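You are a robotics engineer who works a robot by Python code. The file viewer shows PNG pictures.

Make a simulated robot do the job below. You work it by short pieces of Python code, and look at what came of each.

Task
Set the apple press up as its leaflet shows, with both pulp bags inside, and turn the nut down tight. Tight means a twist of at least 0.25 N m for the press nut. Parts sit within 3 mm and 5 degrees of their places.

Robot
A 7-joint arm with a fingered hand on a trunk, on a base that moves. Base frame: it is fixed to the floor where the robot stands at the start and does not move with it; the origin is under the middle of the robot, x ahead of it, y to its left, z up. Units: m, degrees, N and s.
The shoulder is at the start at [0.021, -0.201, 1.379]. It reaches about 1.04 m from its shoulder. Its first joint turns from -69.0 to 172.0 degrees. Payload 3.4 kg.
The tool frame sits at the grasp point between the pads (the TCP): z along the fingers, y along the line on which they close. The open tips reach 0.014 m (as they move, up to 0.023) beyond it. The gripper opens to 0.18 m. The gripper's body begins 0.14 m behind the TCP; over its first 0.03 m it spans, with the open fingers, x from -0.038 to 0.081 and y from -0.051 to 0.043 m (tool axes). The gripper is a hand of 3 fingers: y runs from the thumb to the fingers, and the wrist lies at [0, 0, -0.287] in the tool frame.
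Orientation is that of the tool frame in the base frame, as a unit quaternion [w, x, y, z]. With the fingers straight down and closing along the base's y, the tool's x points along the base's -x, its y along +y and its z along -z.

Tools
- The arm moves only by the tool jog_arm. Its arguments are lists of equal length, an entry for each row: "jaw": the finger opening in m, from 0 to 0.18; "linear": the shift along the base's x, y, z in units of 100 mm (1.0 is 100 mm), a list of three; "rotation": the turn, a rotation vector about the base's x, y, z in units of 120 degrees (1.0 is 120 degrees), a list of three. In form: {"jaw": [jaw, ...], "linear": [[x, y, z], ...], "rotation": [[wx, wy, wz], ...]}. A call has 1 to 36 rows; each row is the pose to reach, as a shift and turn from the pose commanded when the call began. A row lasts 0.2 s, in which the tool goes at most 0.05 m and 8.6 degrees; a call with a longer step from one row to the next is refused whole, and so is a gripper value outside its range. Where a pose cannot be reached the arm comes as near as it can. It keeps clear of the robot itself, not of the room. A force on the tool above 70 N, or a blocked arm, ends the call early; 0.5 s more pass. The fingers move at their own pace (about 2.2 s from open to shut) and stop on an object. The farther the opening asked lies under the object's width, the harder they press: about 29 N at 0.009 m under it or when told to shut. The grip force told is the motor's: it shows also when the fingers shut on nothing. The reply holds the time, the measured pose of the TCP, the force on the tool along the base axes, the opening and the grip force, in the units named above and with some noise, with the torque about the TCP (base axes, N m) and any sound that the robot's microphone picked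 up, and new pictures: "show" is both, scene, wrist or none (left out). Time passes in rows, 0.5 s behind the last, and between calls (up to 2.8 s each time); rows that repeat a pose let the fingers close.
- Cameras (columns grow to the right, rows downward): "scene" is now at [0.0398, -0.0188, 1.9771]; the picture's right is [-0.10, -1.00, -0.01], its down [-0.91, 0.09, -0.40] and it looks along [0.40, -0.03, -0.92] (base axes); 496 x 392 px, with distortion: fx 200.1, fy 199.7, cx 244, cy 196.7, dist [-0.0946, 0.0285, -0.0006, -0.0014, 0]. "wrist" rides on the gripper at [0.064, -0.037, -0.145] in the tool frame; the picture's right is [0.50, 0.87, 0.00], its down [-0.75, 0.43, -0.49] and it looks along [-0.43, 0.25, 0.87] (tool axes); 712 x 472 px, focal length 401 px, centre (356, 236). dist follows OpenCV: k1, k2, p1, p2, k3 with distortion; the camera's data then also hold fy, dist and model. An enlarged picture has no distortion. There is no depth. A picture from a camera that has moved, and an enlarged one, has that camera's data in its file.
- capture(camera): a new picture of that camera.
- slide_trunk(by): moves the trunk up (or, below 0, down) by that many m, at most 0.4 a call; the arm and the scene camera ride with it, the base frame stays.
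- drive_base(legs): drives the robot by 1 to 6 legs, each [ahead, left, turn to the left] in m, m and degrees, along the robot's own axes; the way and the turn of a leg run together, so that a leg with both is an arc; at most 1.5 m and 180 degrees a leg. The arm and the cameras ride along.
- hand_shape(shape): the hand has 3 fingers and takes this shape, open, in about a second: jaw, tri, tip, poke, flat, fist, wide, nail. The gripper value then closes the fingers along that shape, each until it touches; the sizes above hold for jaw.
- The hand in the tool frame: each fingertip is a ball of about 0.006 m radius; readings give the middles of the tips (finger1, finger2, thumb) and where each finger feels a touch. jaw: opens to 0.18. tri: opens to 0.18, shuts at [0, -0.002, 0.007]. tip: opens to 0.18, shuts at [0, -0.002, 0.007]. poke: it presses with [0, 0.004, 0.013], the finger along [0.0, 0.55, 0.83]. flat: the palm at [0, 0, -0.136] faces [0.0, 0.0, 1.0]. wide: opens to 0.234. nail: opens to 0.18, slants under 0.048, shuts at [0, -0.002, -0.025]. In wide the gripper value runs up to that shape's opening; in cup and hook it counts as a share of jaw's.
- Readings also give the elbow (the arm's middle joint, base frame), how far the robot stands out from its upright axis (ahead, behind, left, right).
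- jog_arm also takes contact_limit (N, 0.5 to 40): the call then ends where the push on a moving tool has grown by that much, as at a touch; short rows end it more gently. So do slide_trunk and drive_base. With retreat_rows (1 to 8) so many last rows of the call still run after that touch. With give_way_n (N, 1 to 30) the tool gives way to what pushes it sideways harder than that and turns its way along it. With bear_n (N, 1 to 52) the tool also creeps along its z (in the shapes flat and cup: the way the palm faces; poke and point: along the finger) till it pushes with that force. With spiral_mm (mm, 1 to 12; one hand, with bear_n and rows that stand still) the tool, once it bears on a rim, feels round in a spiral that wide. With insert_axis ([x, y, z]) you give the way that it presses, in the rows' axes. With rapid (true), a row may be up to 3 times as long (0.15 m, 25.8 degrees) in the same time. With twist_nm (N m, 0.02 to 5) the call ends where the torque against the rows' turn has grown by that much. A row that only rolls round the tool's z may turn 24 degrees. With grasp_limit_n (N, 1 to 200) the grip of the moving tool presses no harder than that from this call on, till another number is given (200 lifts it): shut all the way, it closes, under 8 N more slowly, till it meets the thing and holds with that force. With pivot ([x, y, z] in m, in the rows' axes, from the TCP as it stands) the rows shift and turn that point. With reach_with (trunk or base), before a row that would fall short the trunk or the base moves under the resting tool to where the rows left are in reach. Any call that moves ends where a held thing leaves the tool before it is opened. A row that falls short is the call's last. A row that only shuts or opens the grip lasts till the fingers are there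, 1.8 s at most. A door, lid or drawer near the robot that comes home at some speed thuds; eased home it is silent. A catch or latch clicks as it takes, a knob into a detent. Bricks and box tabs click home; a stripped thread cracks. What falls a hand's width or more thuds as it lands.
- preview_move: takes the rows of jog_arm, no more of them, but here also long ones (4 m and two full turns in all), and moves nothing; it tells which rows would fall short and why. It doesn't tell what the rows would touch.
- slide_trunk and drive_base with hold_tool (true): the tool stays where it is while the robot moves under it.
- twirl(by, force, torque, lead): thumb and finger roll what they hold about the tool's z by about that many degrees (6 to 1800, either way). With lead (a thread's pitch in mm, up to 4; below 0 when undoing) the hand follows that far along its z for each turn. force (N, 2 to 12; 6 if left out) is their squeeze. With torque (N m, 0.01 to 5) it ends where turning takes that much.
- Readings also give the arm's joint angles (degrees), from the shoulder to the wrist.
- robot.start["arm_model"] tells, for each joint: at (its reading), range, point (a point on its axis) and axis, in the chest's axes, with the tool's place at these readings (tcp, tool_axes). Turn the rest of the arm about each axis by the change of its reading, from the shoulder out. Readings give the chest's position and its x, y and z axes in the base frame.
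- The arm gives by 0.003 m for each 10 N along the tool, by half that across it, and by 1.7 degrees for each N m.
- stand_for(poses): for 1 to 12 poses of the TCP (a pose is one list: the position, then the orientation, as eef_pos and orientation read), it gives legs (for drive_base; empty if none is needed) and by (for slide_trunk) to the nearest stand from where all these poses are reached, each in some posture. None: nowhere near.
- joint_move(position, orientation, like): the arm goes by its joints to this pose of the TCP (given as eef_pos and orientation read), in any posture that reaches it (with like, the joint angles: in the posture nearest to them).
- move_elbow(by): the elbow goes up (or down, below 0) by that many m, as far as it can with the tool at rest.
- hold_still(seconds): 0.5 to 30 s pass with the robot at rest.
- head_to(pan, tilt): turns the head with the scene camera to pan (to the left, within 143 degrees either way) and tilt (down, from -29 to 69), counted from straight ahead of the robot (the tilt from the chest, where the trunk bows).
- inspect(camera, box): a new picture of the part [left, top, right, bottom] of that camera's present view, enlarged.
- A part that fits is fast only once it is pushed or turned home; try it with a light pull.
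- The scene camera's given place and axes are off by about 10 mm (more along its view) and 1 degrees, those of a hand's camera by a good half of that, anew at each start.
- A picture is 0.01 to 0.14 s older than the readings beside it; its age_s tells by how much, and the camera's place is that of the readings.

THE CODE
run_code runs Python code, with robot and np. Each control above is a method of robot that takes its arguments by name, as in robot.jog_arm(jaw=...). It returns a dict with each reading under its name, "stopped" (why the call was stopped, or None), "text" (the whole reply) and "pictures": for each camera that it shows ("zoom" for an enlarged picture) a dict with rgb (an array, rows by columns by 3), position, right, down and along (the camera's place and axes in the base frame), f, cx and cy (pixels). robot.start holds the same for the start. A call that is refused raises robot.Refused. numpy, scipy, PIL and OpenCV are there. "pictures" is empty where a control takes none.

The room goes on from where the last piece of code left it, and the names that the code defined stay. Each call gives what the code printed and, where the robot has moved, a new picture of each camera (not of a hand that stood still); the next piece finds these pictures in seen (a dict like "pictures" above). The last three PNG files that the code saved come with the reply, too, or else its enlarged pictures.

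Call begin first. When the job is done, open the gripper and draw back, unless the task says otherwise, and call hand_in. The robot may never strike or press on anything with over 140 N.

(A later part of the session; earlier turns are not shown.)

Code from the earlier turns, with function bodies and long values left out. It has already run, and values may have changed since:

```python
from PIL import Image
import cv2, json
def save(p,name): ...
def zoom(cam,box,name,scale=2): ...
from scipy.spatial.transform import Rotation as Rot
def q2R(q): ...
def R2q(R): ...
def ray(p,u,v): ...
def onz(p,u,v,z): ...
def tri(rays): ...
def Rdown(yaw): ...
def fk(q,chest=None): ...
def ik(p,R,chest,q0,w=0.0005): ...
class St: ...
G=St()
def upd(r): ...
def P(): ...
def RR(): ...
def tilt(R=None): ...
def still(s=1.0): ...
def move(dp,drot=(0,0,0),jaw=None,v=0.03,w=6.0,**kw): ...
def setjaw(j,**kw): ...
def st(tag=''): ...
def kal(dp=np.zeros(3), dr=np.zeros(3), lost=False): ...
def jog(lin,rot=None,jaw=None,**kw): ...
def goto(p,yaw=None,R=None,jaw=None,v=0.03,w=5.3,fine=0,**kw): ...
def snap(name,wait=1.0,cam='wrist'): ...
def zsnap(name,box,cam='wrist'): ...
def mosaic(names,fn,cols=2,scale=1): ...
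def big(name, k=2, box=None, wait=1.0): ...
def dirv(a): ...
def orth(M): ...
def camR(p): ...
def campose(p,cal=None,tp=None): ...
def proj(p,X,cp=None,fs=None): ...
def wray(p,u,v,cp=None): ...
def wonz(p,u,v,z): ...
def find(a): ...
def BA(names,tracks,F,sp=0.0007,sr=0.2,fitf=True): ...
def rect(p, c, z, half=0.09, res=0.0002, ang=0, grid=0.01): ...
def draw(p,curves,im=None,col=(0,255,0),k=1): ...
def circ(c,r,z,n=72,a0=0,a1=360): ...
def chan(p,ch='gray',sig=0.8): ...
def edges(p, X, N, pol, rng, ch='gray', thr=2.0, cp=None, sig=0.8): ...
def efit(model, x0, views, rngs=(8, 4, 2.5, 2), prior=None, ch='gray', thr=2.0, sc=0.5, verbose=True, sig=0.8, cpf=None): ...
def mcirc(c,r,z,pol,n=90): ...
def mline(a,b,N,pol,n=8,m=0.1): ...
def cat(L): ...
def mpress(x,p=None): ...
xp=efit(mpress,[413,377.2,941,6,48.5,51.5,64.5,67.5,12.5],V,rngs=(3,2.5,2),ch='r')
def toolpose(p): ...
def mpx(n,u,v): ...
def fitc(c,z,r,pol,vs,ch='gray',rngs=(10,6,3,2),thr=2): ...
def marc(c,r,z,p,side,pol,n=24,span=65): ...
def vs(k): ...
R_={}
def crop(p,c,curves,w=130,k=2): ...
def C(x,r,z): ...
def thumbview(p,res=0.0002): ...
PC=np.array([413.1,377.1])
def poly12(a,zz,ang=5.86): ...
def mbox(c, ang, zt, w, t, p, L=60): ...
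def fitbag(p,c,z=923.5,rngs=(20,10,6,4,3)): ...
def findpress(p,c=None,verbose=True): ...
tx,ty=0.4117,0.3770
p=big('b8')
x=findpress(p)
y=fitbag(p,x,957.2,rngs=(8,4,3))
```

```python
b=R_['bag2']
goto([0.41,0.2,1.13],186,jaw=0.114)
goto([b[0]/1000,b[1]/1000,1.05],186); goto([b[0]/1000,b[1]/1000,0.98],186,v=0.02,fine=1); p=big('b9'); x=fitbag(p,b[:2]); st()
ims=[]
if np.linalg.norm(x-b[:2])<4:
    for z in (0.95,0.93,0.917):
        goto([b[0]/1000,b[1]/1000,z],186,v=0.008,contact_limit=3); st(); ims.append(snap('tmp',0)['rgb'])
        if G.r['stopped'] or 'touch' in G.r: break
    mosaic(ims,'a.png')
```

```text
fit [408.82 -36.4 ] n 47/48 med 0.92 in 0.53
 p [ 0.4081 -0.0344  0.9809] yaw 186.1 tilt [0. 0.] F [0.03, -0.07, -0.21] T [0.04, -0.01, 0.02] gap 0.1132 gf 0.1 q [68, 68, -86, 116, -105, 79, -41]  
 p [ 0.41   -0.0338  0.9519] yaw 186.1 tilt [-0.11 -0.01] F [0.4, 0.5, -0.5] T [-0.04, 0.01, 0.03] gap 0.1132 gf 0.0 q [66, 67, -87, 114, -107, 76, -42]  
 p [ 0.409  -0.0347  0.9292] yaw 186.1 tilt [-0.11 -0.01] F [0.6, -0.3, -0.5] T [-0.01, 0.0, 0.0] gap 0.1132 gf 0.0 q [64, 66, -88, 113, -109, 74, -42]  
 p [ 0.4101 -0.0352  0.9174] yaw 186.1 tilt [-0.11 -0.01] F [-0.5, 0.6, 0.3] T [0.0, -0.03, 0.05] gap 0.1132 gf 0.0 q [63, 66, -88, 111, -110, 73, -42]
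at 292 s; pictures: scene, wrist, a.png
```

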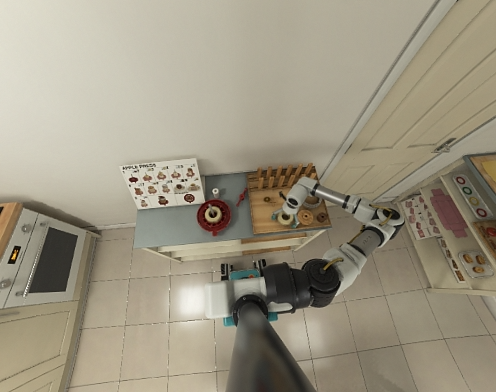

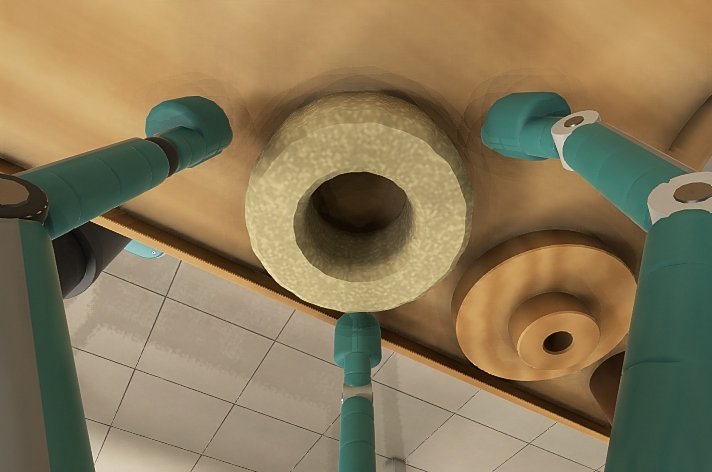

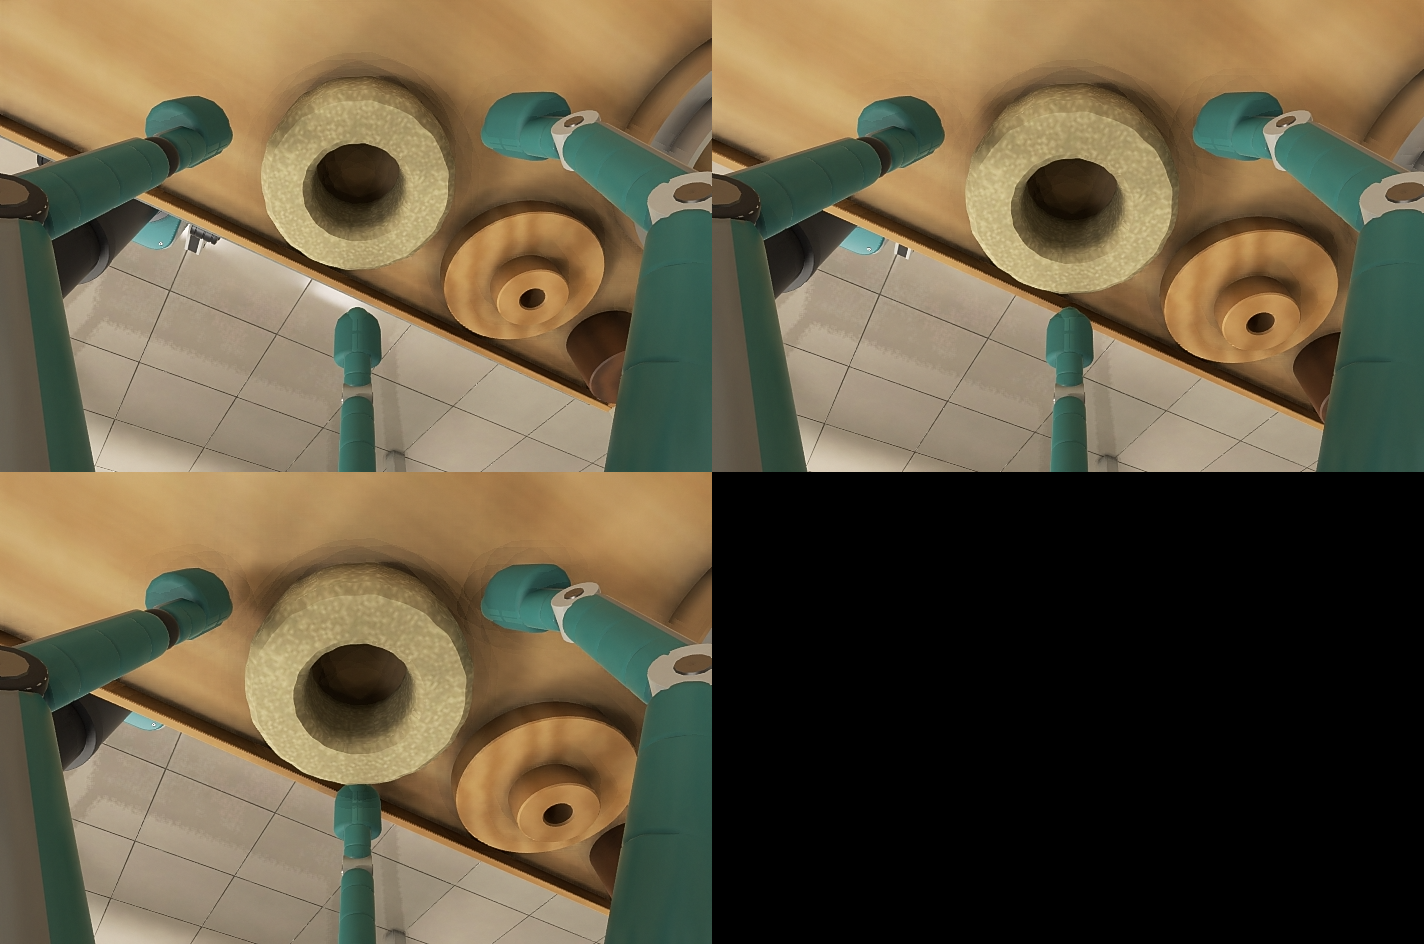

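```python
setjaw(0.0,grasp_limit_n=10); still(1); st()
move([0,0,0.02],v=0.006); still(0.6); st()
assert G.r['mean force'][2]<-1.2
goto([G.ep[0],G.ep[1],1.15],186,v=0.025)
goto([0.4125,0.377,1.15],186,v=0.025,fine=1); st()
goto([0.4125,0.377,1.0],186,v=0.015,contact_limit=4); p=big('b10'); st()
x=efit(lambda x,p:mcirc(x[:2],98.1,936.3,-1),PC,[p],rngs=(10,4,2),ch='rg'); tp=toolpose(p)[0]*1000; print(tp,G.ep)
y=fitbag(p,tp[:2],tp[2]+6.5,rngs=(8,4,3))
Image.fromarray(draw(p,[C(x,98.1,936.3),C(y,45,tp[2]+5.5),C(y,22.6,tp[2]+6.5)])).save('a.png')
```

```text
p [ 0.4103 -0.035   0.9174] yaw 186.1 tilt [0. 0.] F [0.12, 0.63, -0.07] T [-0.03, -0.03, -0.01] gap 0.0873 gf 10.1 q [63, 66, -88, 111, -110, 73, -42]  {'touch': [[0.0403, 0.0238, 0.007], [-0.0414, 0.025, 0.0074], [-0.0011, -0.0455, 0.0069]]}
 p [ 0.4093 -0.0349  0.9374] yaw 186.1 tilt [0. 0.] F [0.15, -0.09, -1.95] T [0.01, -0.01, -0.01] gap 0.0872 gf 9.9 q [64, 67, -87, 113, -108, 75, -42]  {'touch': [[0.0397, 0.0251, 0.0078], [-0.0416, 0.0263, 0.0066], [-0.0011, -0.0442, 0.0062]]}
 p [0.4128 0.376  1.1508] yaw 186.1 tilt [-0.11 -0.01] F [0.0, -0.5, -2.5] T [-0.01, 0.01, 0.01] gap 0.0866 gf 10.3 q [88, 6, -82, 88, -92, 98, -9]  {'touch': [[0.0402, 0.0261, 0.0071], [-0.042, 0.027, 0.0079], [-0.0007, -0.0428, 0.007]]}
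 p [0.4126 0.3775 1.0003] yaw 186.1 tilt [0. 0.] F [0.27, -0.13, -1.94] T [0.02, -0.03, 0.02] gap 0.0866 gf 9.9 q [77, 6, -91, 86, -102, 87, -10]  {'touch': [[0.0401, 0.0262, 0.0075], [-0.0418, 0.0272, 0.0066], [-0.0005, -0.0431, 0.0067]]}
fit [412.77 376.81] n 47/90 med 1.39 in 0.34
[412.666  378.0318 999.7779] [0.4126 0.3774 1.0002]
fit [412.17 376.35] n 37/48 med 0.87 in 0.57
at 314 s; pictures: scene, wrist, a.png
```

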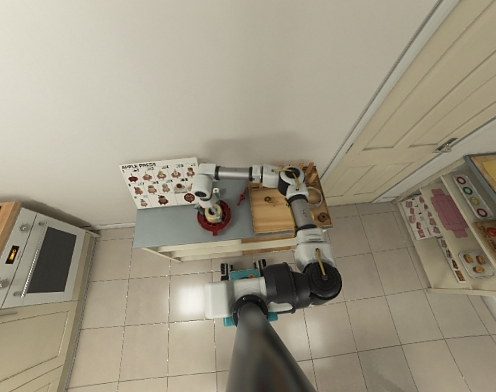

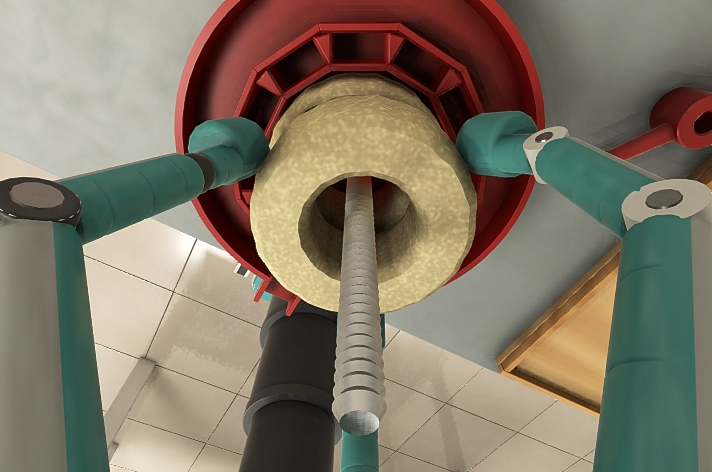

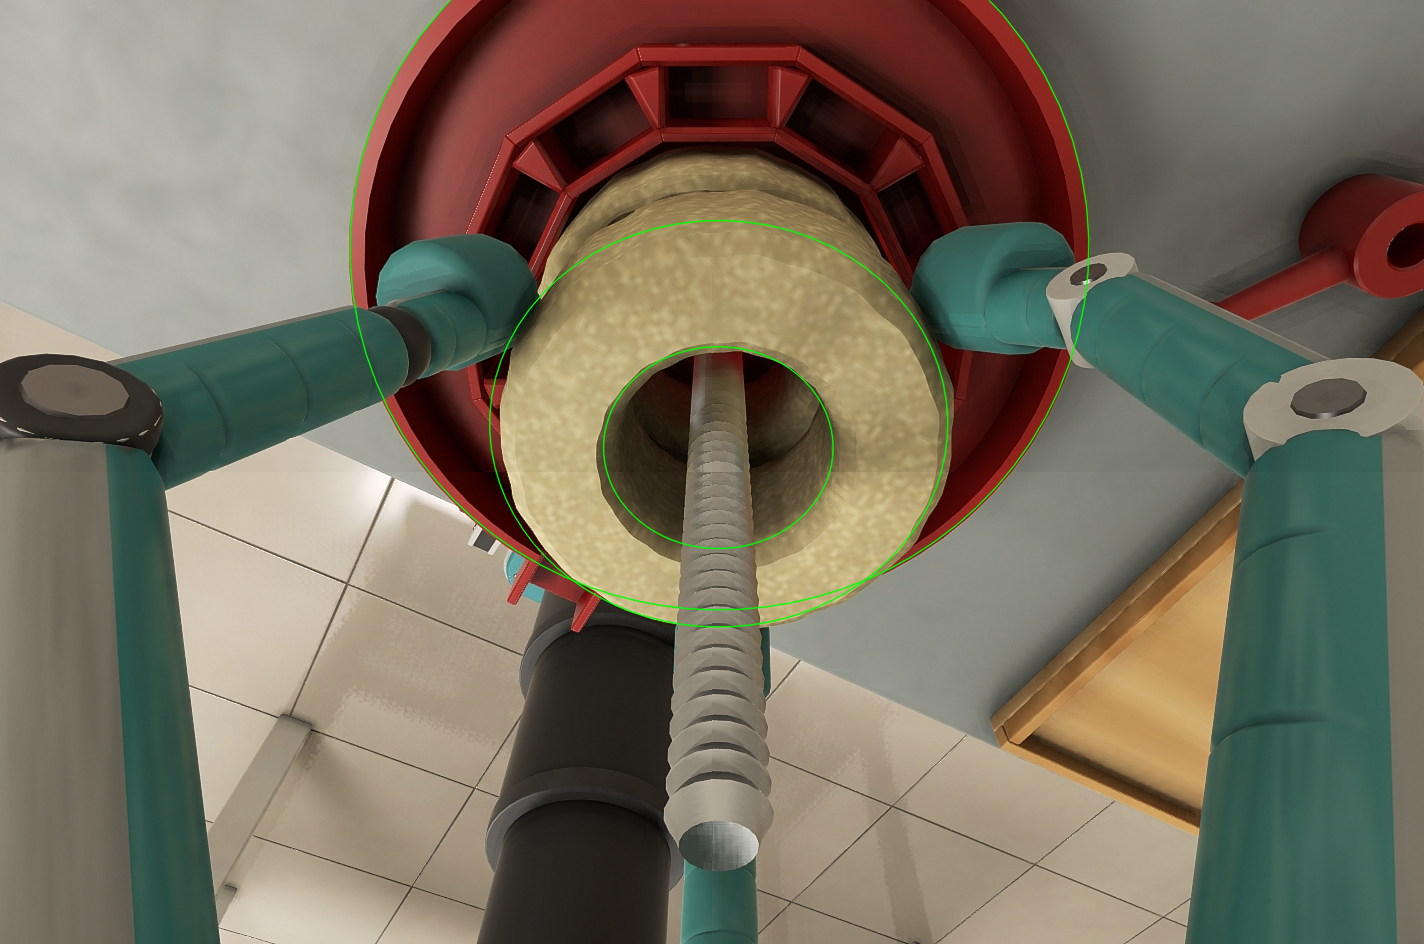

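```python
def circum(pts):
    a=np.array(pts)[:,:2]; return np.linalg.solve(2*(a[1:]-a[0]),(a[1:]**2).sum(1)-(a[0]**2).sum())
def heldc(n=4):
    cs=[]
    for i in range(n):
        still(0.5); cs.append(circum(G.r['fingertips']))
        if 'touch' in G.r and all(t is not None for t in G.r['touch']): cs.append(circum(G.r['touch']))
    return np.mean(cs,0),np.std(cs,0)
c,s=heldc(); print(c,s); off=G.eR@np.r_[c,0]; print(off)
tgt=G.ep[:2]+(x-tp[:2])/1000-off[:2]*0.9; print(tgt)
goto([tgt[0],tgt[1],0.994],186,v=0.003,contact_limit=3); st()
goto([tgt[0],tgt[1],0.983],186,v=0.002,contact_limit=1.8); still(0.6); st()
```

```text
[-0.0013  0.0038] [0.0003 0.0002]
[-0.0009 -0.0039 -0.    ]
[0.4135 0.3797]
 p [0.4135 0.3788 0.9945] yaw 186.0 tilt [-0.11 -0.01] F [-0.7, -0.8, 0.4] T [0.03, 0.01, 0.04] gap 0.0865 gf 10.2 q [77, 6, -92, 85, -103, 86, -11]  {'touch': [[0.04, 0.0256, 0.0077], [-0.0425, 0.0286, 0.0071], [0.0, -0.043, 0.0066]]}
 p [0.4136 0.3788 0.9943] yaw 186.1 tilt [-0.01  0.11] F [-0.11, -0.76, -0.15] T [0.02, 0.02, -0.02] gap 0.0861 gf 10.2 q [77, 6, -92, 85, -103, 86, -11]  {'touch': [[0.0396, 0.0267, 0.0069], [-0.042, 0.0281, 0.0074], [-0.002, -0.0433, 0.0075]]}
at 319 s; pictures: scene, wrist
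```

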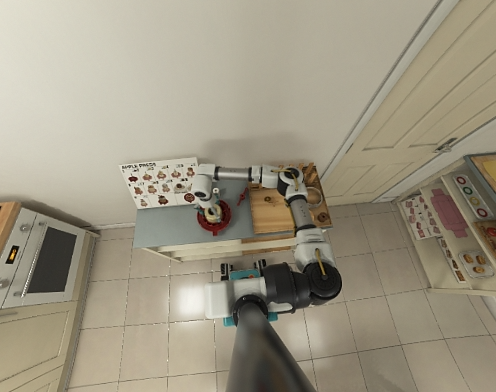

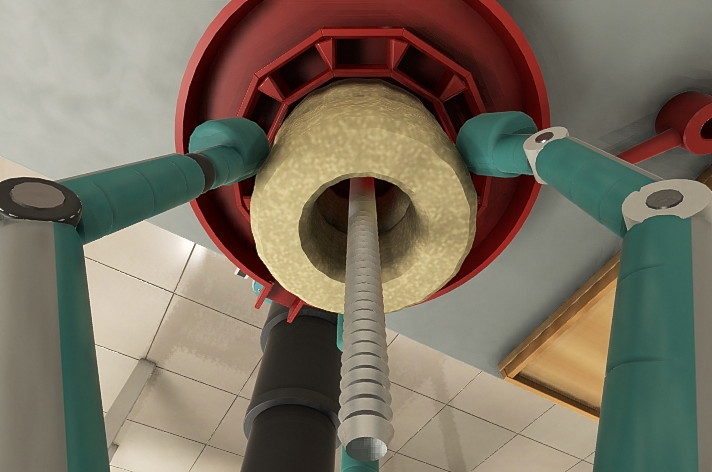

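```python
def jog(lin,rot=None,jaw=None,**kw):
    lin=np.array(lin,float).reshape(-1,3); n=len(lin)
    rot=np.zeros((n,3)) if rot is None else np.array(rot,float).reshape(-1,3)
    if jaw is None: jaw=G.jaw
    jw=[float(jaw)]*n if np.isscalar(jaw) else [float(j) for j in jaw]
    r=robot.jog_arm(jaw=jw,linear=(lin*10).tolist(),rotation=(rot/120).tolist(),**kw)
    G.jaw=jw[-1]; upd(r); G.last=r
    first=r['text'].split('\n')[0]
    if r['stopped'] or not first.startswith('clock'): print('  !!',r['stopped'],'|',first if not first.startswith('clock') else '')
    extra=[l for l in r['text'].split('\n') if l.startswith(('sound','heard'))]
    if extra: print('  ~~',extra)
    lost=bool(r['stopped']) or any(k in kw for k in ('bear_n','give_way_n','spiral_mm','pivot'))
    if lost or np.linalg.norm(lin[-1])>0.0005 or np.linalg.norm(rot[-1])>0.2: kal(lin[-1],rot[-1],lost)
    else:
        G.ep=G.ep+lin[-1]; G.eR=Rot.from_rotvec(np.radians(rot[-1])).as_matrix()@G.eR
    return r
print(G.ep)
setjaw(0.11); still(0.6); st()
goto([G.ep[0],G.ep[1],1.13],186,v=0.02,contact_limit=5); st()
p=big('b11'); x=findpress(p); y=fitbag(p,x,1000.5,rngs=(8,4,3))
goto([0.413,0.377,1.13],96); p2=big('b12'); x2=findpress(p2); y2=fitbag(p2,x2,1000.5,rngs=(8,4,3))
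mosaic([draw(p,[C(x,45,999.5),C(x,22.6,1000.5)])[:560,400:1030],draw(p2,[C(x2,45,999.5),C(x2,22.6,1000.5)])[:560,400:1030]],'a.png',scale=1.4)
```

```text
[0.4136 0.3788 0.9942]
 p [0.4137 0.379  0.9943] yaw 186.1 tilt [0. 0.] F [0.14, -0.03, -0.57] T [0.02, 0.01, -0.01] gap 0.1108 gf 0.1 q [77, 6, -92, 85, -103, 86, -11]  
 p [0.4137 0.3808 1.131 ] yaw 186.1 tilt [0. 0.] F [0.3, -0.4, -0.4] T [-0.01, 0.02, 0.01] gap 0.1108 gf 0.1 q [87, 6, -84, 88, -93, 96, -9]  
fit [411.93 378.2 ] n 258/360 med 0.32 in 0.82
fit [411.51 377.4 ] n 48/48 med 0.62 in 0.62
fit [412.65 376.99] n 265/360 med 0.31 in 0.80
fit [412.09 375.99] n 47/48 med 0.87 in 0.55
at 335 s; pictures: scene, wrist, a.png
```

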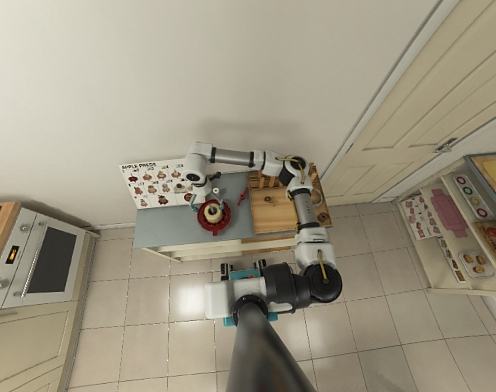

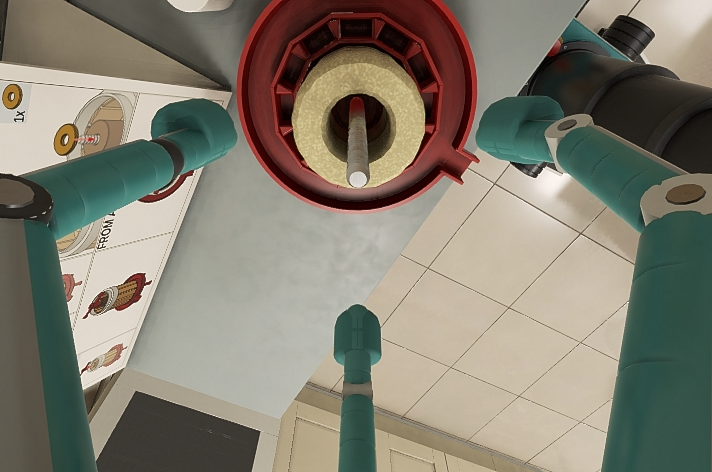

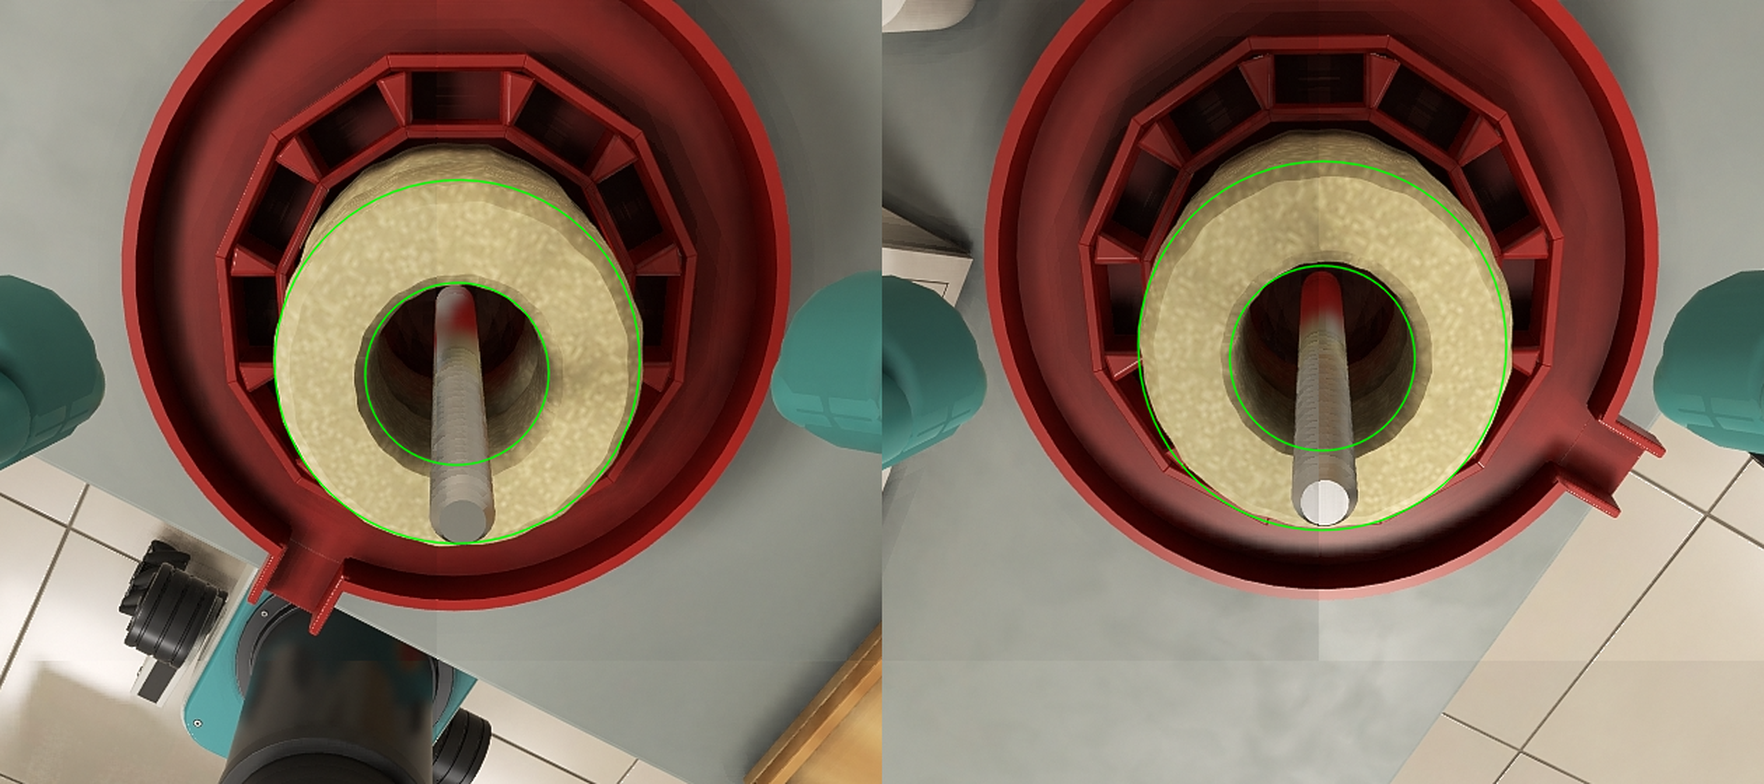

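```python
def frame(tx,ty):
    # axis leans by tx towards +x and ty towards +y (deg), pointing up
    return Rot.from_rotvec(np.radians([-ty,tx,0])).as_matrix()
def xf(m,R,c):
    X,T,N,pol=m; return X@R.T+np.array(c)/1000,T@R.T,N@R.T,pol
def lcam(p,R,c): return R.T@(campose(p)[0]*1000-np.array(c))
def larc(o,r,z,side,pol,n=24,span=65):
    a0=np.arctan2(o[1],o[0])+(np.pi if side=='far' else 0)
    a=a0+np.radians(np.linspace(-span,span,n)); N=np.c_[np.cos(a),np.sin(a),0*a]
    return np.array([0,0,z])/1000+N*r/1000,np.c_[-np.sin(a),np.cos(a),0*a],N,np.full(n,pol)
def lsides(o,r,z0,z1,pol,n=12):
    a0=np.arctan2(o[1],o[0]); b=np.arccos(min(r/np.hypot(o[0],o[1]),1)); L=[]
    for s in (-1,1):
        N=np.array([np.cos(a0+s*b),np.sin(a0+s*b),0]); L.append(mline(N*r+[0,0,z0],N*r+[0,0,z1],N,pol,n,0.05))
    return cat(L)
def msleeve(x,p):
    R=frame(x[3],x[4]); o=lcam(p,R,x[:3])
    return xf(cat([mcirc([0,0],7.0,0,0,30),larc(o,18,-0.5,'far',0,30,80),larc(o,18,-67.5,'near',0,30,65),lsides(o,18,-20,-66,0)]),R,x[:3])
def dots(p,m,im=None,col=(0,255,0),k=1):
    im=p['rgb'].copy() if im is None else im
    for u,v in (proj(p,m[0])+0.5)*k-0.5:
        if abs(u)<5000 and abs(v)<5000: cv2.circle(im,(int(u*16),int(v*16)),20,col,-1,cv2.LINE_AA,4)
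    return im
s=R_['sleeve']
goto([0.5,0.376,1.13],97,jaw=0.056)
goto([s[0]/1000,s[1]/1000,1.1],97,v=0.015)
goto([s[0]/1000,s[1]/1000,0.99],97,v=0.015,contact_limit=4); p=big('sl1'); st()
x=efit(msleeve,[s[0],s[1],945.5,0,0],[p],prior=[5,5,1,0.3,0.3],ch='rgb'); print(toolpose(p)[0])
Image.fromarray(dots(p,msleeve(x,p))).save('a.png')
```

```text
p [0.5616 0.3759 0.9895] yaw 97.2 tilt [-0.32 -0.02] F [0.06, 0.03, 0.17] T [-0.02, 0.02, 0.01] gap 0.0567 gf 0.1 q [78, 2, -88, 56, -101, 84, 53]  
fit [561.45 373.88 947.52   0.01   0.01] n 114/114 med 0.22 in 1.00
[0.5622 0.3757 0.9906]
at 345 s; pictures: scene, wrist, a.png
```

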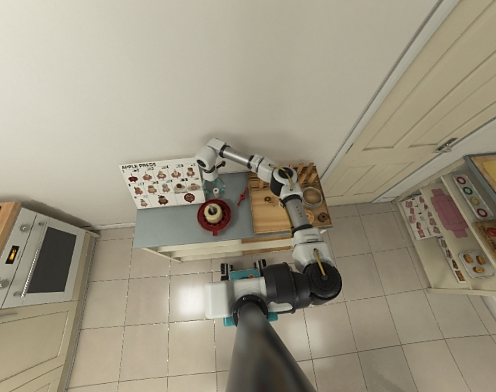

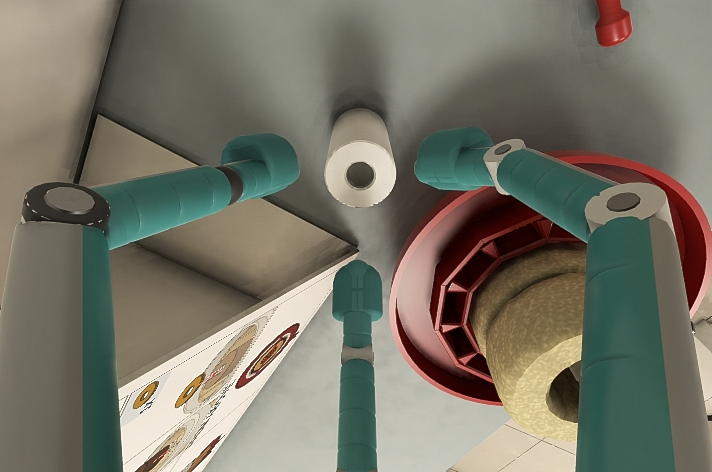

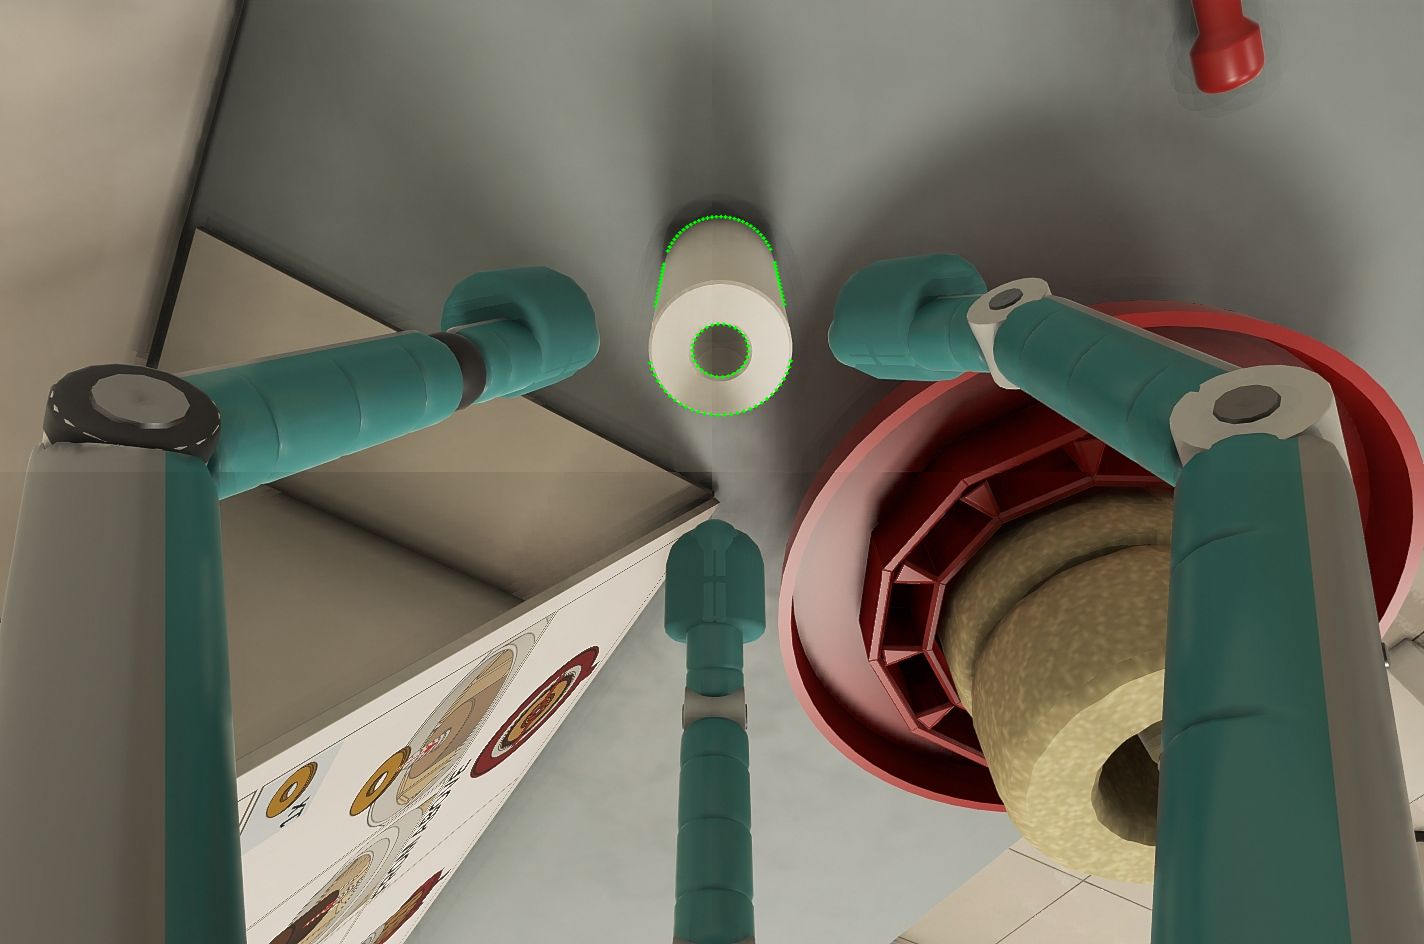

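```python
goto([0.5612,0.3745,0.96],97,v=0.008,contact_limit=3); p=big('sl2',wait=0.6); x=efit(msleeve,[561.2,374.5,946,0,0],[p],prior=[5,5,1,0.3,0.3],ch='rgb'); tp=toolpose(p)[0]*1000; print(tp)
assert np.linalg.norm(x[:2]-tp[:2])<3
move([(x[0]-tp[0])/1000,(x[1]-tp[1])/1000,(x[2]-1.5-tp[2])/1000],v=0.005,contact_limit=3); st()
setjaw(0.0,grasp_limit_n=7); still(1.5); st()
move([0,0,0.03],v=0.008); p=big('sl3'); st()
tp=toolpose(p)[0]*1000
x=efit(msleeve,[tp[0],tp[1],tp[2]+1.5,0,0],[p],prior=[5,5,3,3,3],ch='rgb'); print(x[:3]-tp)
Image.fromarray(dots(p,msleeve(x,p))).save('a.png')
```

```text
fit [560.85 373.82 946.88  -0.08  -0.05] n 114/114 med 0.25 in 1.00
[561.0268 375.2522 960.3611]
 p [0.5614 0.3733 0.948 ] yaw 97.2 tilt [-0.32 -0.02] F [0.2, -0.1, 0.0] T [0.02, -0.03, 0.01] gap 0.0567 gf 0.0 q [74, 1, -90, 54, -103, 81, 52]  
 p [0.5615 0.3734 0.9478] yaw 97.2 tilt [-0.32 -0.02] F [-0.07, 0.12, 0.16] T [0.0, 0.03, 0.02] gap 0.0322 gf 7.2 q [74, 1, -90, 54, -103, 81, 52]  {'touch': [[0.0142, 0.0092, 0.0072], [-0.0147, 0.009, 0.0066], [-0.0001, -0.017, 0.0068]]}
 p [0.5606 0.3734 0.9764] yaw 97.2 tilt [-0.32 -0.02] F [0.02, -0.07, -0.51] T [0.0, 0.02, 0.0] gap 0.0325 gf 7.2 q [77, 2, -89, 56, -102, 83, 53]  {'touch': [[0.0144, 0.0085, 0.0065], [-0.0153, 0.0089, 0.0079], [0.0, -0.0172, 0.0067]]}
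fit [559.62 373.88 978.14  -0.38   0.29] n 106/114 med 0.25 in 0.93
[-1.0952  0.1109  2.4264]
at 355 s; pictures: scene, wrist, a.png
```

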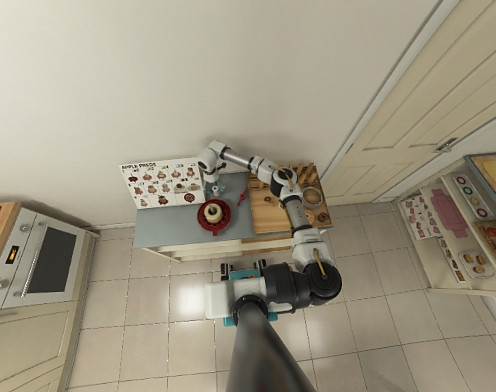

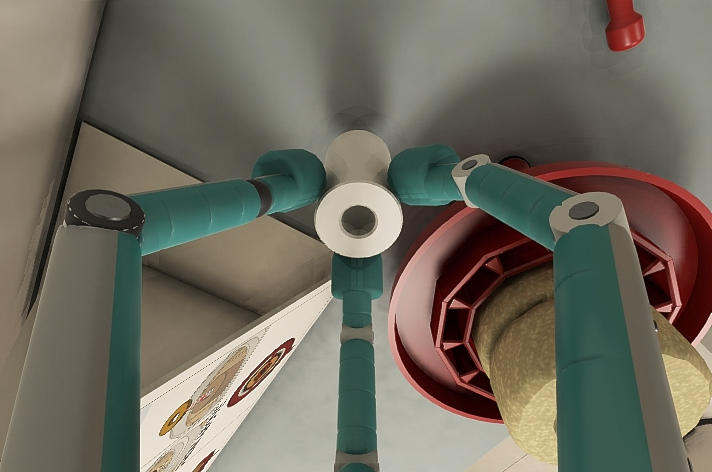

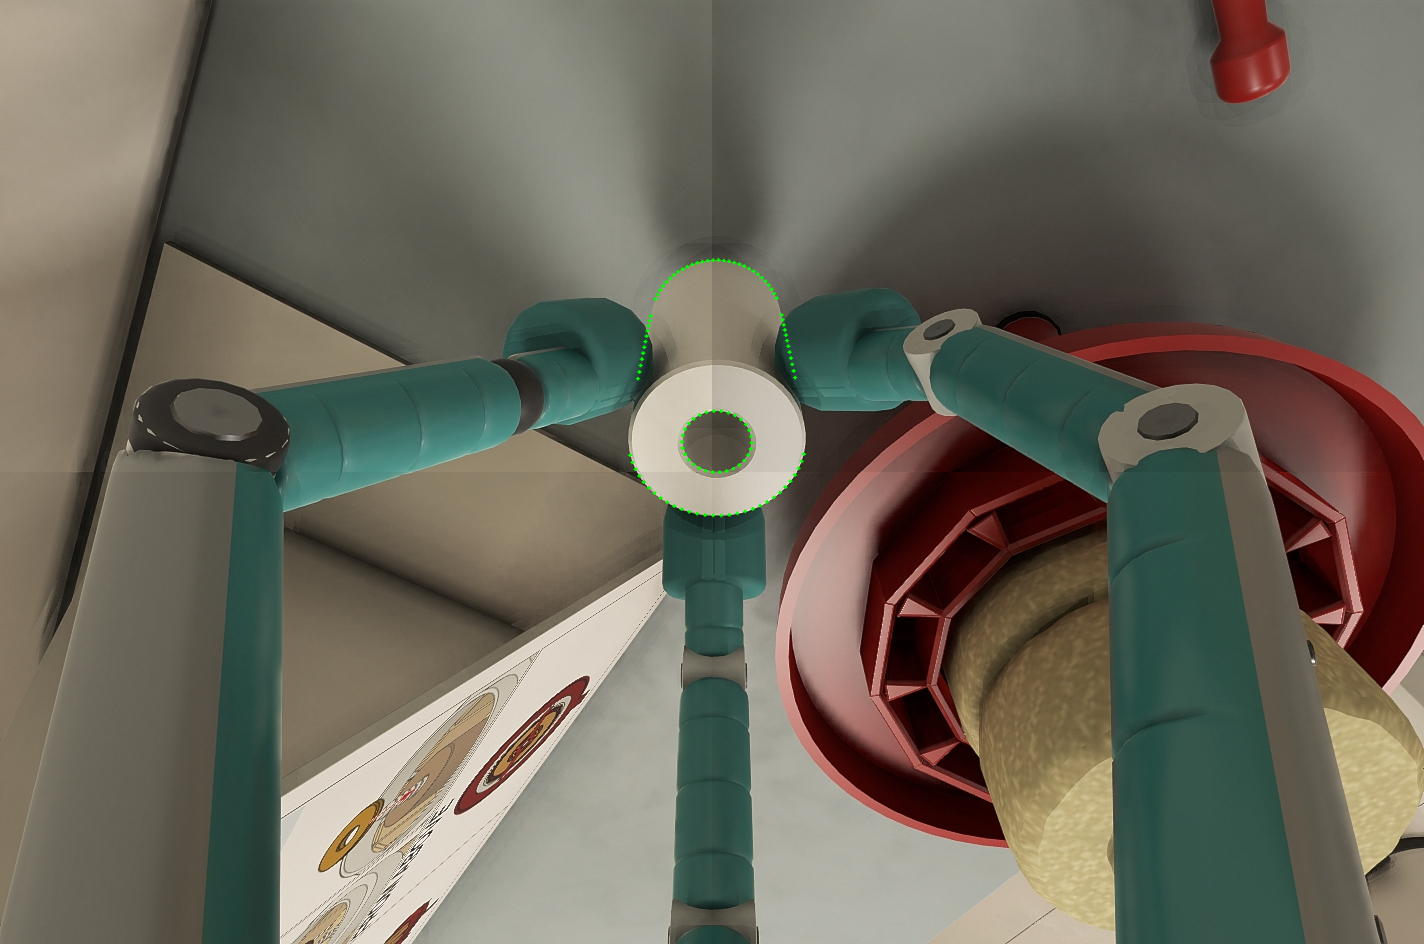

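```python
def handmask(p):
    a=p['rgb'].astype(int); m=((a[...,1]>a[...,0]+12)&(a[...,2]>a[...,0]+8)).astype(np.uint8)
    m=cv2.morphologyEx(m,cv2.MORPH_OPEN,np.ones((3,3),np.uint8))
    return 255-cv2.dilate(m,np.ones((9,9),np.uint8))*255
def mring(x,p=None):
    return mpress(np.r_[x[0],x[1],x[2],x[3] if len(x)>3 else xp[3],xp[4:]])
def findpress(p,verbose=True,c=None):
    c=PC if c is None else c
    p['mask']=handmask(p)
    x=efit(lambda x,p:mcirc(x[:2],98.1,x[2]-4.4,-1,180),[c[0],c[1],940.7],[p],rngs=(10,5,3,2),ch='rg',prior=[5,5,1.0],thr=8,verbose=verbose)
    return x
goto([G.ep[0],G.ep[1],1.18],97,v=0.02)
goto([0.4135,0.377,1.18],97,v=0.02)
goto([0.4135,0.377,1.165],97,v=0.01,fine=1); p=big('sl4',wait=1.5); st()
x=findpress(p); xx=efit(mring,np.r_[x,xp[3]],[p],rngs=(3,2),ch='r',prior=[2,2,1,0.5])
tp=toolpose(p)[0]*1000
y=efit(msleeve,[tp[0]-1,tp[1],tp[2]+2,0,0],[p],prior=[5,5,3,3,3],ch='rgb'); print(y[:3]-tp)
bot=y[:3]-frame(y[3],y[4])[:,2]*68; print('bottom',bot,'err',x[:2]-bot[:2])
Image.fromarray(draw(p,[C(x,98.1,x[2]-4.4)],dots(p,msleeve(y,p)))).save('a.png')
```

```text
p [0.4131 0.3742 1.1662] yaw 96.9 tilt [0.08 0.09] F [-0.03, 0.15, -0.67] T [0.03, 0.0, -0.03] gap 0.0332 gf 6.7 q [90, 6, -81, 88, -90, 99, 80]  {'touch': [[0.0139, 0.0084, 0.0066], [-0.0147, 0.0085, 0.0058], [0.0001, -0.0175, 0.0072]]}
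fit [413.54 376.93 940.72] n 77/180 med 0.07 in 1.00
fit [413.41 376.99 940.84   5.89] n 223/360 med 0.25 in 0.85
fit [ 412.72  376.54 1167.43    0.05   -0.3 ] n 81/114 med 0.28 in 1.00
[-0.7713  0.1609  2.2154]
bottom [ 412.6566  376.896  1099.4357] err [0.8785 0.0344]
at 365 s; pictures: scene, wrist, a.png
```

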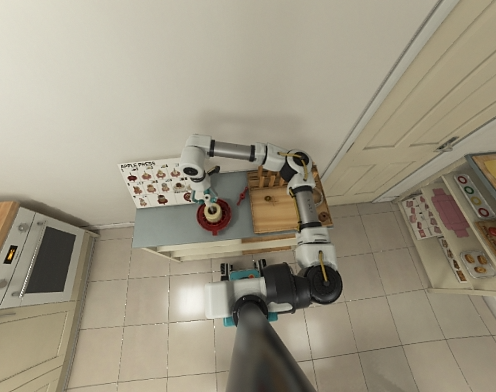

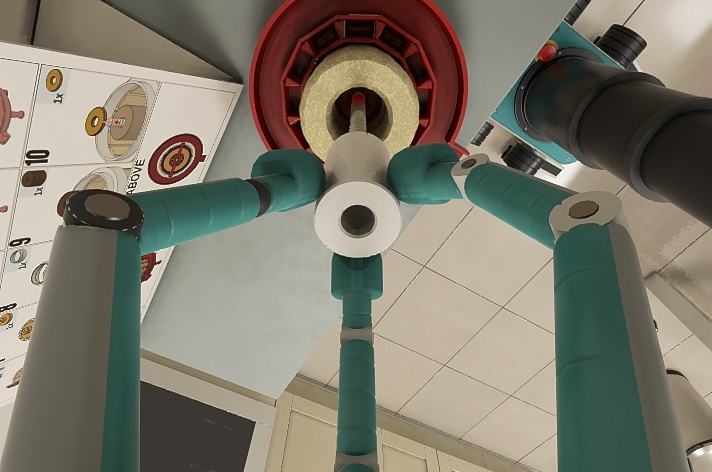

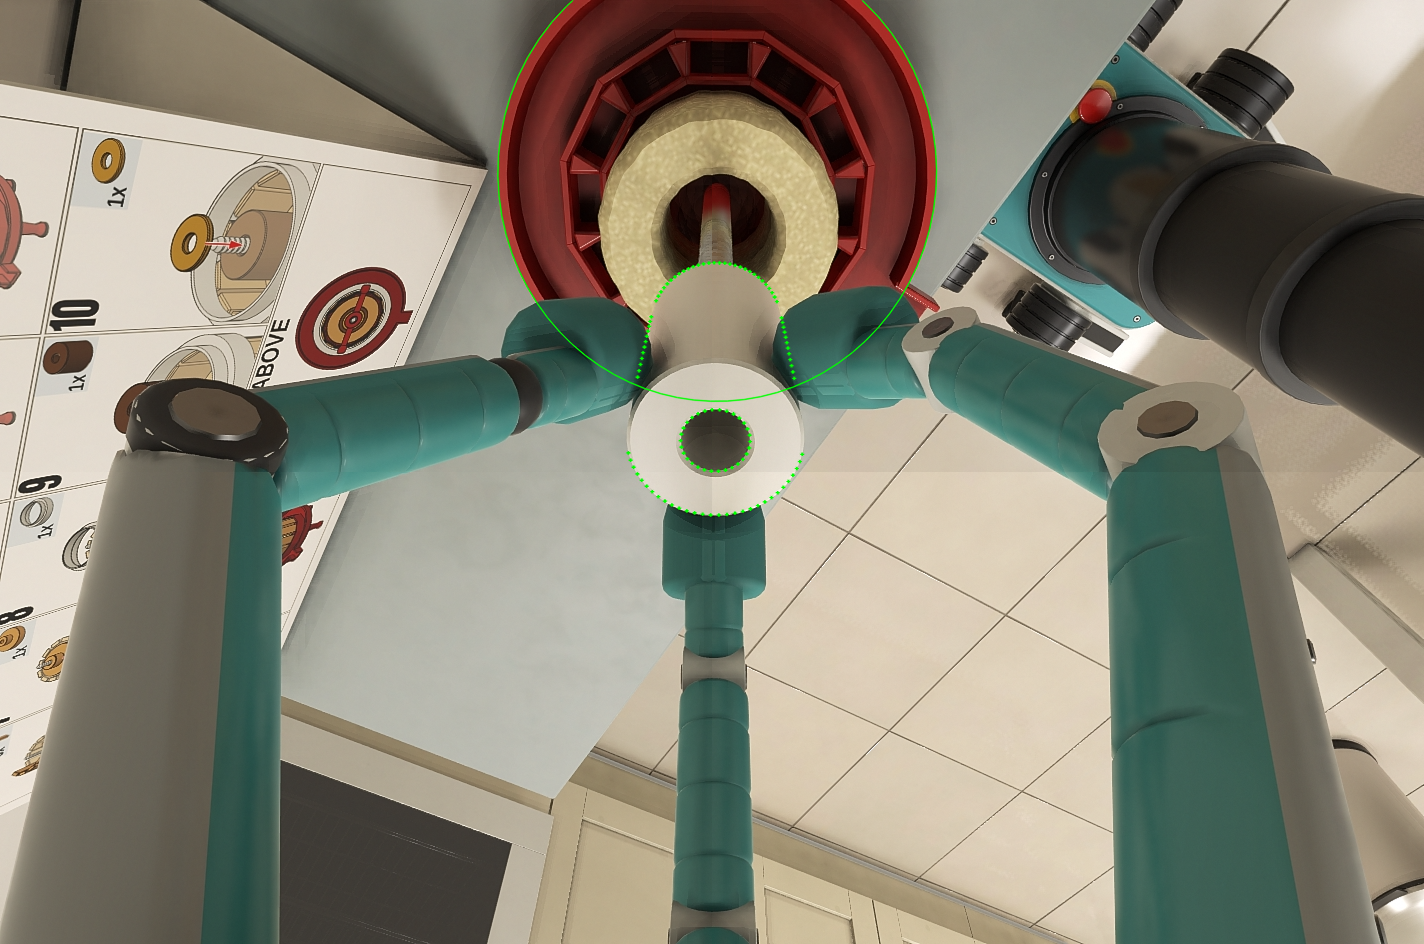

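```python
move([0.0008,0.0002,0]); 
r=move([0,0,-0.025],v=0.004,contact_limit=2.5); st(); print(r['text'][:200])
if G.r['eef_pos'][2]<1.143:
    move([0,0,1.08-G.ep[2]],v=0.01,contact_limit=3); st()
    move([0,0,1.017-G.ep[2]],v=0.01,contact_limit=3); still(0.6); st()
```

```text
p [0.4132 0.3757 1.1392] yaw 96.9 tilt [0.08 0.09] F [-0.8, -0.4, -1.2] T [0.01, -0.03, -0.01] gap 0.0332 gf 6.7 q [88, 7, -83, 88, -92, 97, 80]  {'touch': [[0.0143, 0.008, 0.0071], [-0.014, 0.0097, 0.0059], [-0.0006, -0.0165, 0.0069]]}
clock: 367.8
eef_pos: [0.4132, 0.3757, 1.1392]
orientation: [-0.001, 0.748, -0.663, 0.0]
contact_force: [-0.8, -0.4, -1.2]
torque: [0.01, -0.03, -0.01]
finger_gap: 0.0332
grasp_force: 6.7
shape: tip
f
 p [0.4137 0.3763 1.0797] yaw 96.9 tilt [0.08 0.09] F [0.5, -0.1, -0.1] T [-0.01, 0.02, 0.02] gap 0.0337 gf 6.6 q [84, 7, -86, 89, -96, 93, 80]  {'touch': [[0.0134, 0.0085, 0.0062], [-0.0143, 0.0095, 0.0063], [0.0006, -0.0172, 0.0069]]}
 p [0.4135 0.3773 1.0162] yaw 96.9 tilt [0.24 0.1 ] F [-0.71, -0.42, 0.95] T [0.0, 0.03, 0.01] gap 0.0332 gf 6.9 q [80, 7, -90, 87, -101, 88, 79]  {'touch': [[0.0144, 0.0089, 0.006], [-0.0145, 0.0089, 0.0067], [-0.0018, -0.0174, 0.0084]]}
at 375 s; pictures: scene, wrist
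```

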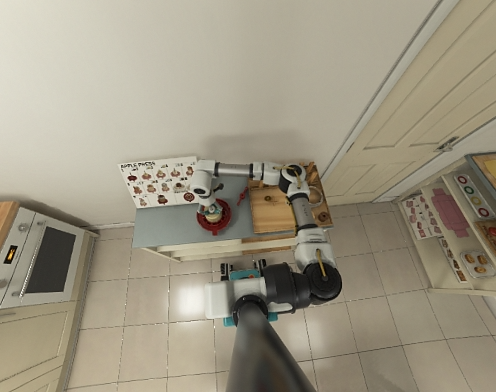

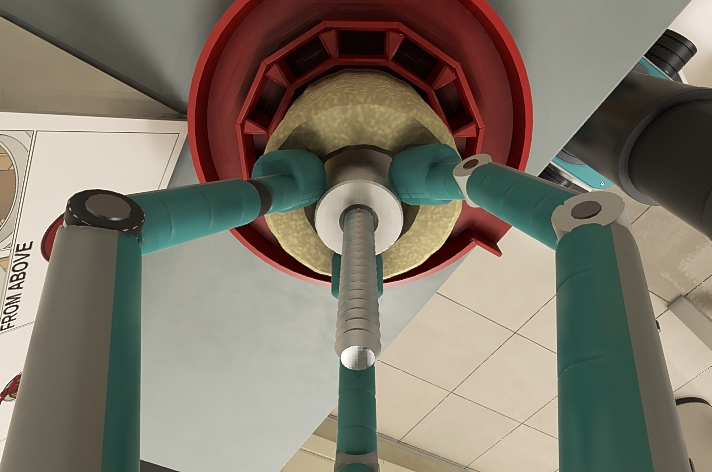

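```python
move([0,0,0.002]); still(0.6); st()
r=setjaw(0.05); print(r['text']); still(0.6); st()
goto([G.ep[0],G.ep[1],1.13],97,v=0.02,contact_limit=5,jaw=0.05); setjaw(0.1); p=big('sl5'); st()
x=findpress(p)
y=efit(lambda x,p:cat([marc(x[:2],18,x[2],p,'far',0,span=100),marc(x[:2],7,x[2],p,'near',0,span=90)]),[x[0],x[1],989],[p],prior=[0.7,0.7,10],ch='rgb')
Image.fromarray(draw(p,[C(x,45,999.5),C(x,22.6,1000.5),C(x,18,989)])[:560,400:1030]).resize((1260,1120),Image.LANCZOS).save('a.png')
```

```text
p [0.4136 0.3756 1.0184] yaw 96.9 tilt [0.08 0.09] F [0.12, -0.13, -0.52] T [-0.04, -0.02, -0.01] gap 0.0332 gf 7.3 q [80, 7, -90, 87, -101, 88, 79]  {'touch': [[0.0141, 0.0087, 0.0065], [-0.0144, 0.0094, 0.0069], [0.0003, -0.0179, 0.0057]]}
clock: 377.3
eef_pos: [0.4139, 0.3758, 1.02]
orientation: [-0.001, 0.748, -0.663, 0.0]
contact_force: [0.5, 0.1, 0.2]
mean force: [0.17, -0.19, -0.31]
torque: [0.02, 0.02, 0.0]
finger_gap: 0.0512
grasp_force: 0.1
shape: tip
fingertips: [[0.0263, 0.0159, 0.0073], [-0.0268, 0.016, 0.0066], [-0.0003, -0.0313, 0.0068]]
joint angles: [79.7, 7.0, -89.7, 87.3, -100.6, 88.5, 79.2]
elbow: [0.4194, 0.0202, 1.3211]
joints allow a turn about the tool's z of: [100.0, -250.0]
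trunk travel left (down, up): [-0.498, 0.044]
robot x, y, heading: [-0.0003, 0.1958, 5.7]
stands out: [0.537, 0.271, 0.271, 0.281]
chest position: [0.0052, 0.194, 1.391]
chest axes: [[0.9951, 0.0989, -0.0044], [-0.0989, 0.9951, 0.0017], [0.0045, -0.0012, 1.0]]
head pan, tilt: [-5.5, 66.3]
 p [0.4139 0.3758 1.0201] yaw 96.9 tilt [0.08 0.09] F [0.14, 0.32, 0.53] T [0.07, 0.04, -0.01] gap 0.0512 gf 0.1 q [80, 7, -90, 87, -101, 88, 79]  {'touch': [None, [-0.0268, 0.0166, 0.0141], None]}
 p [0.4149 0.3764 1.1302] yaw 96.9 tilt [0.08 0.09] F [-0.11, -0.1, -0.19] T [0.04, -0.02, -0.01] gap 0.1001 gf 0.1 q [88, 7, -83, 88, -93, 96, 80]  
fit [413.27 377.73 941.42] n 115/180 med 0.08 in 1.00
fit [413.48 376.51 992.7 ] n 43/48 med 0.50 in 0.74
at 385 s; pictures: scene, wrist, a.png
```

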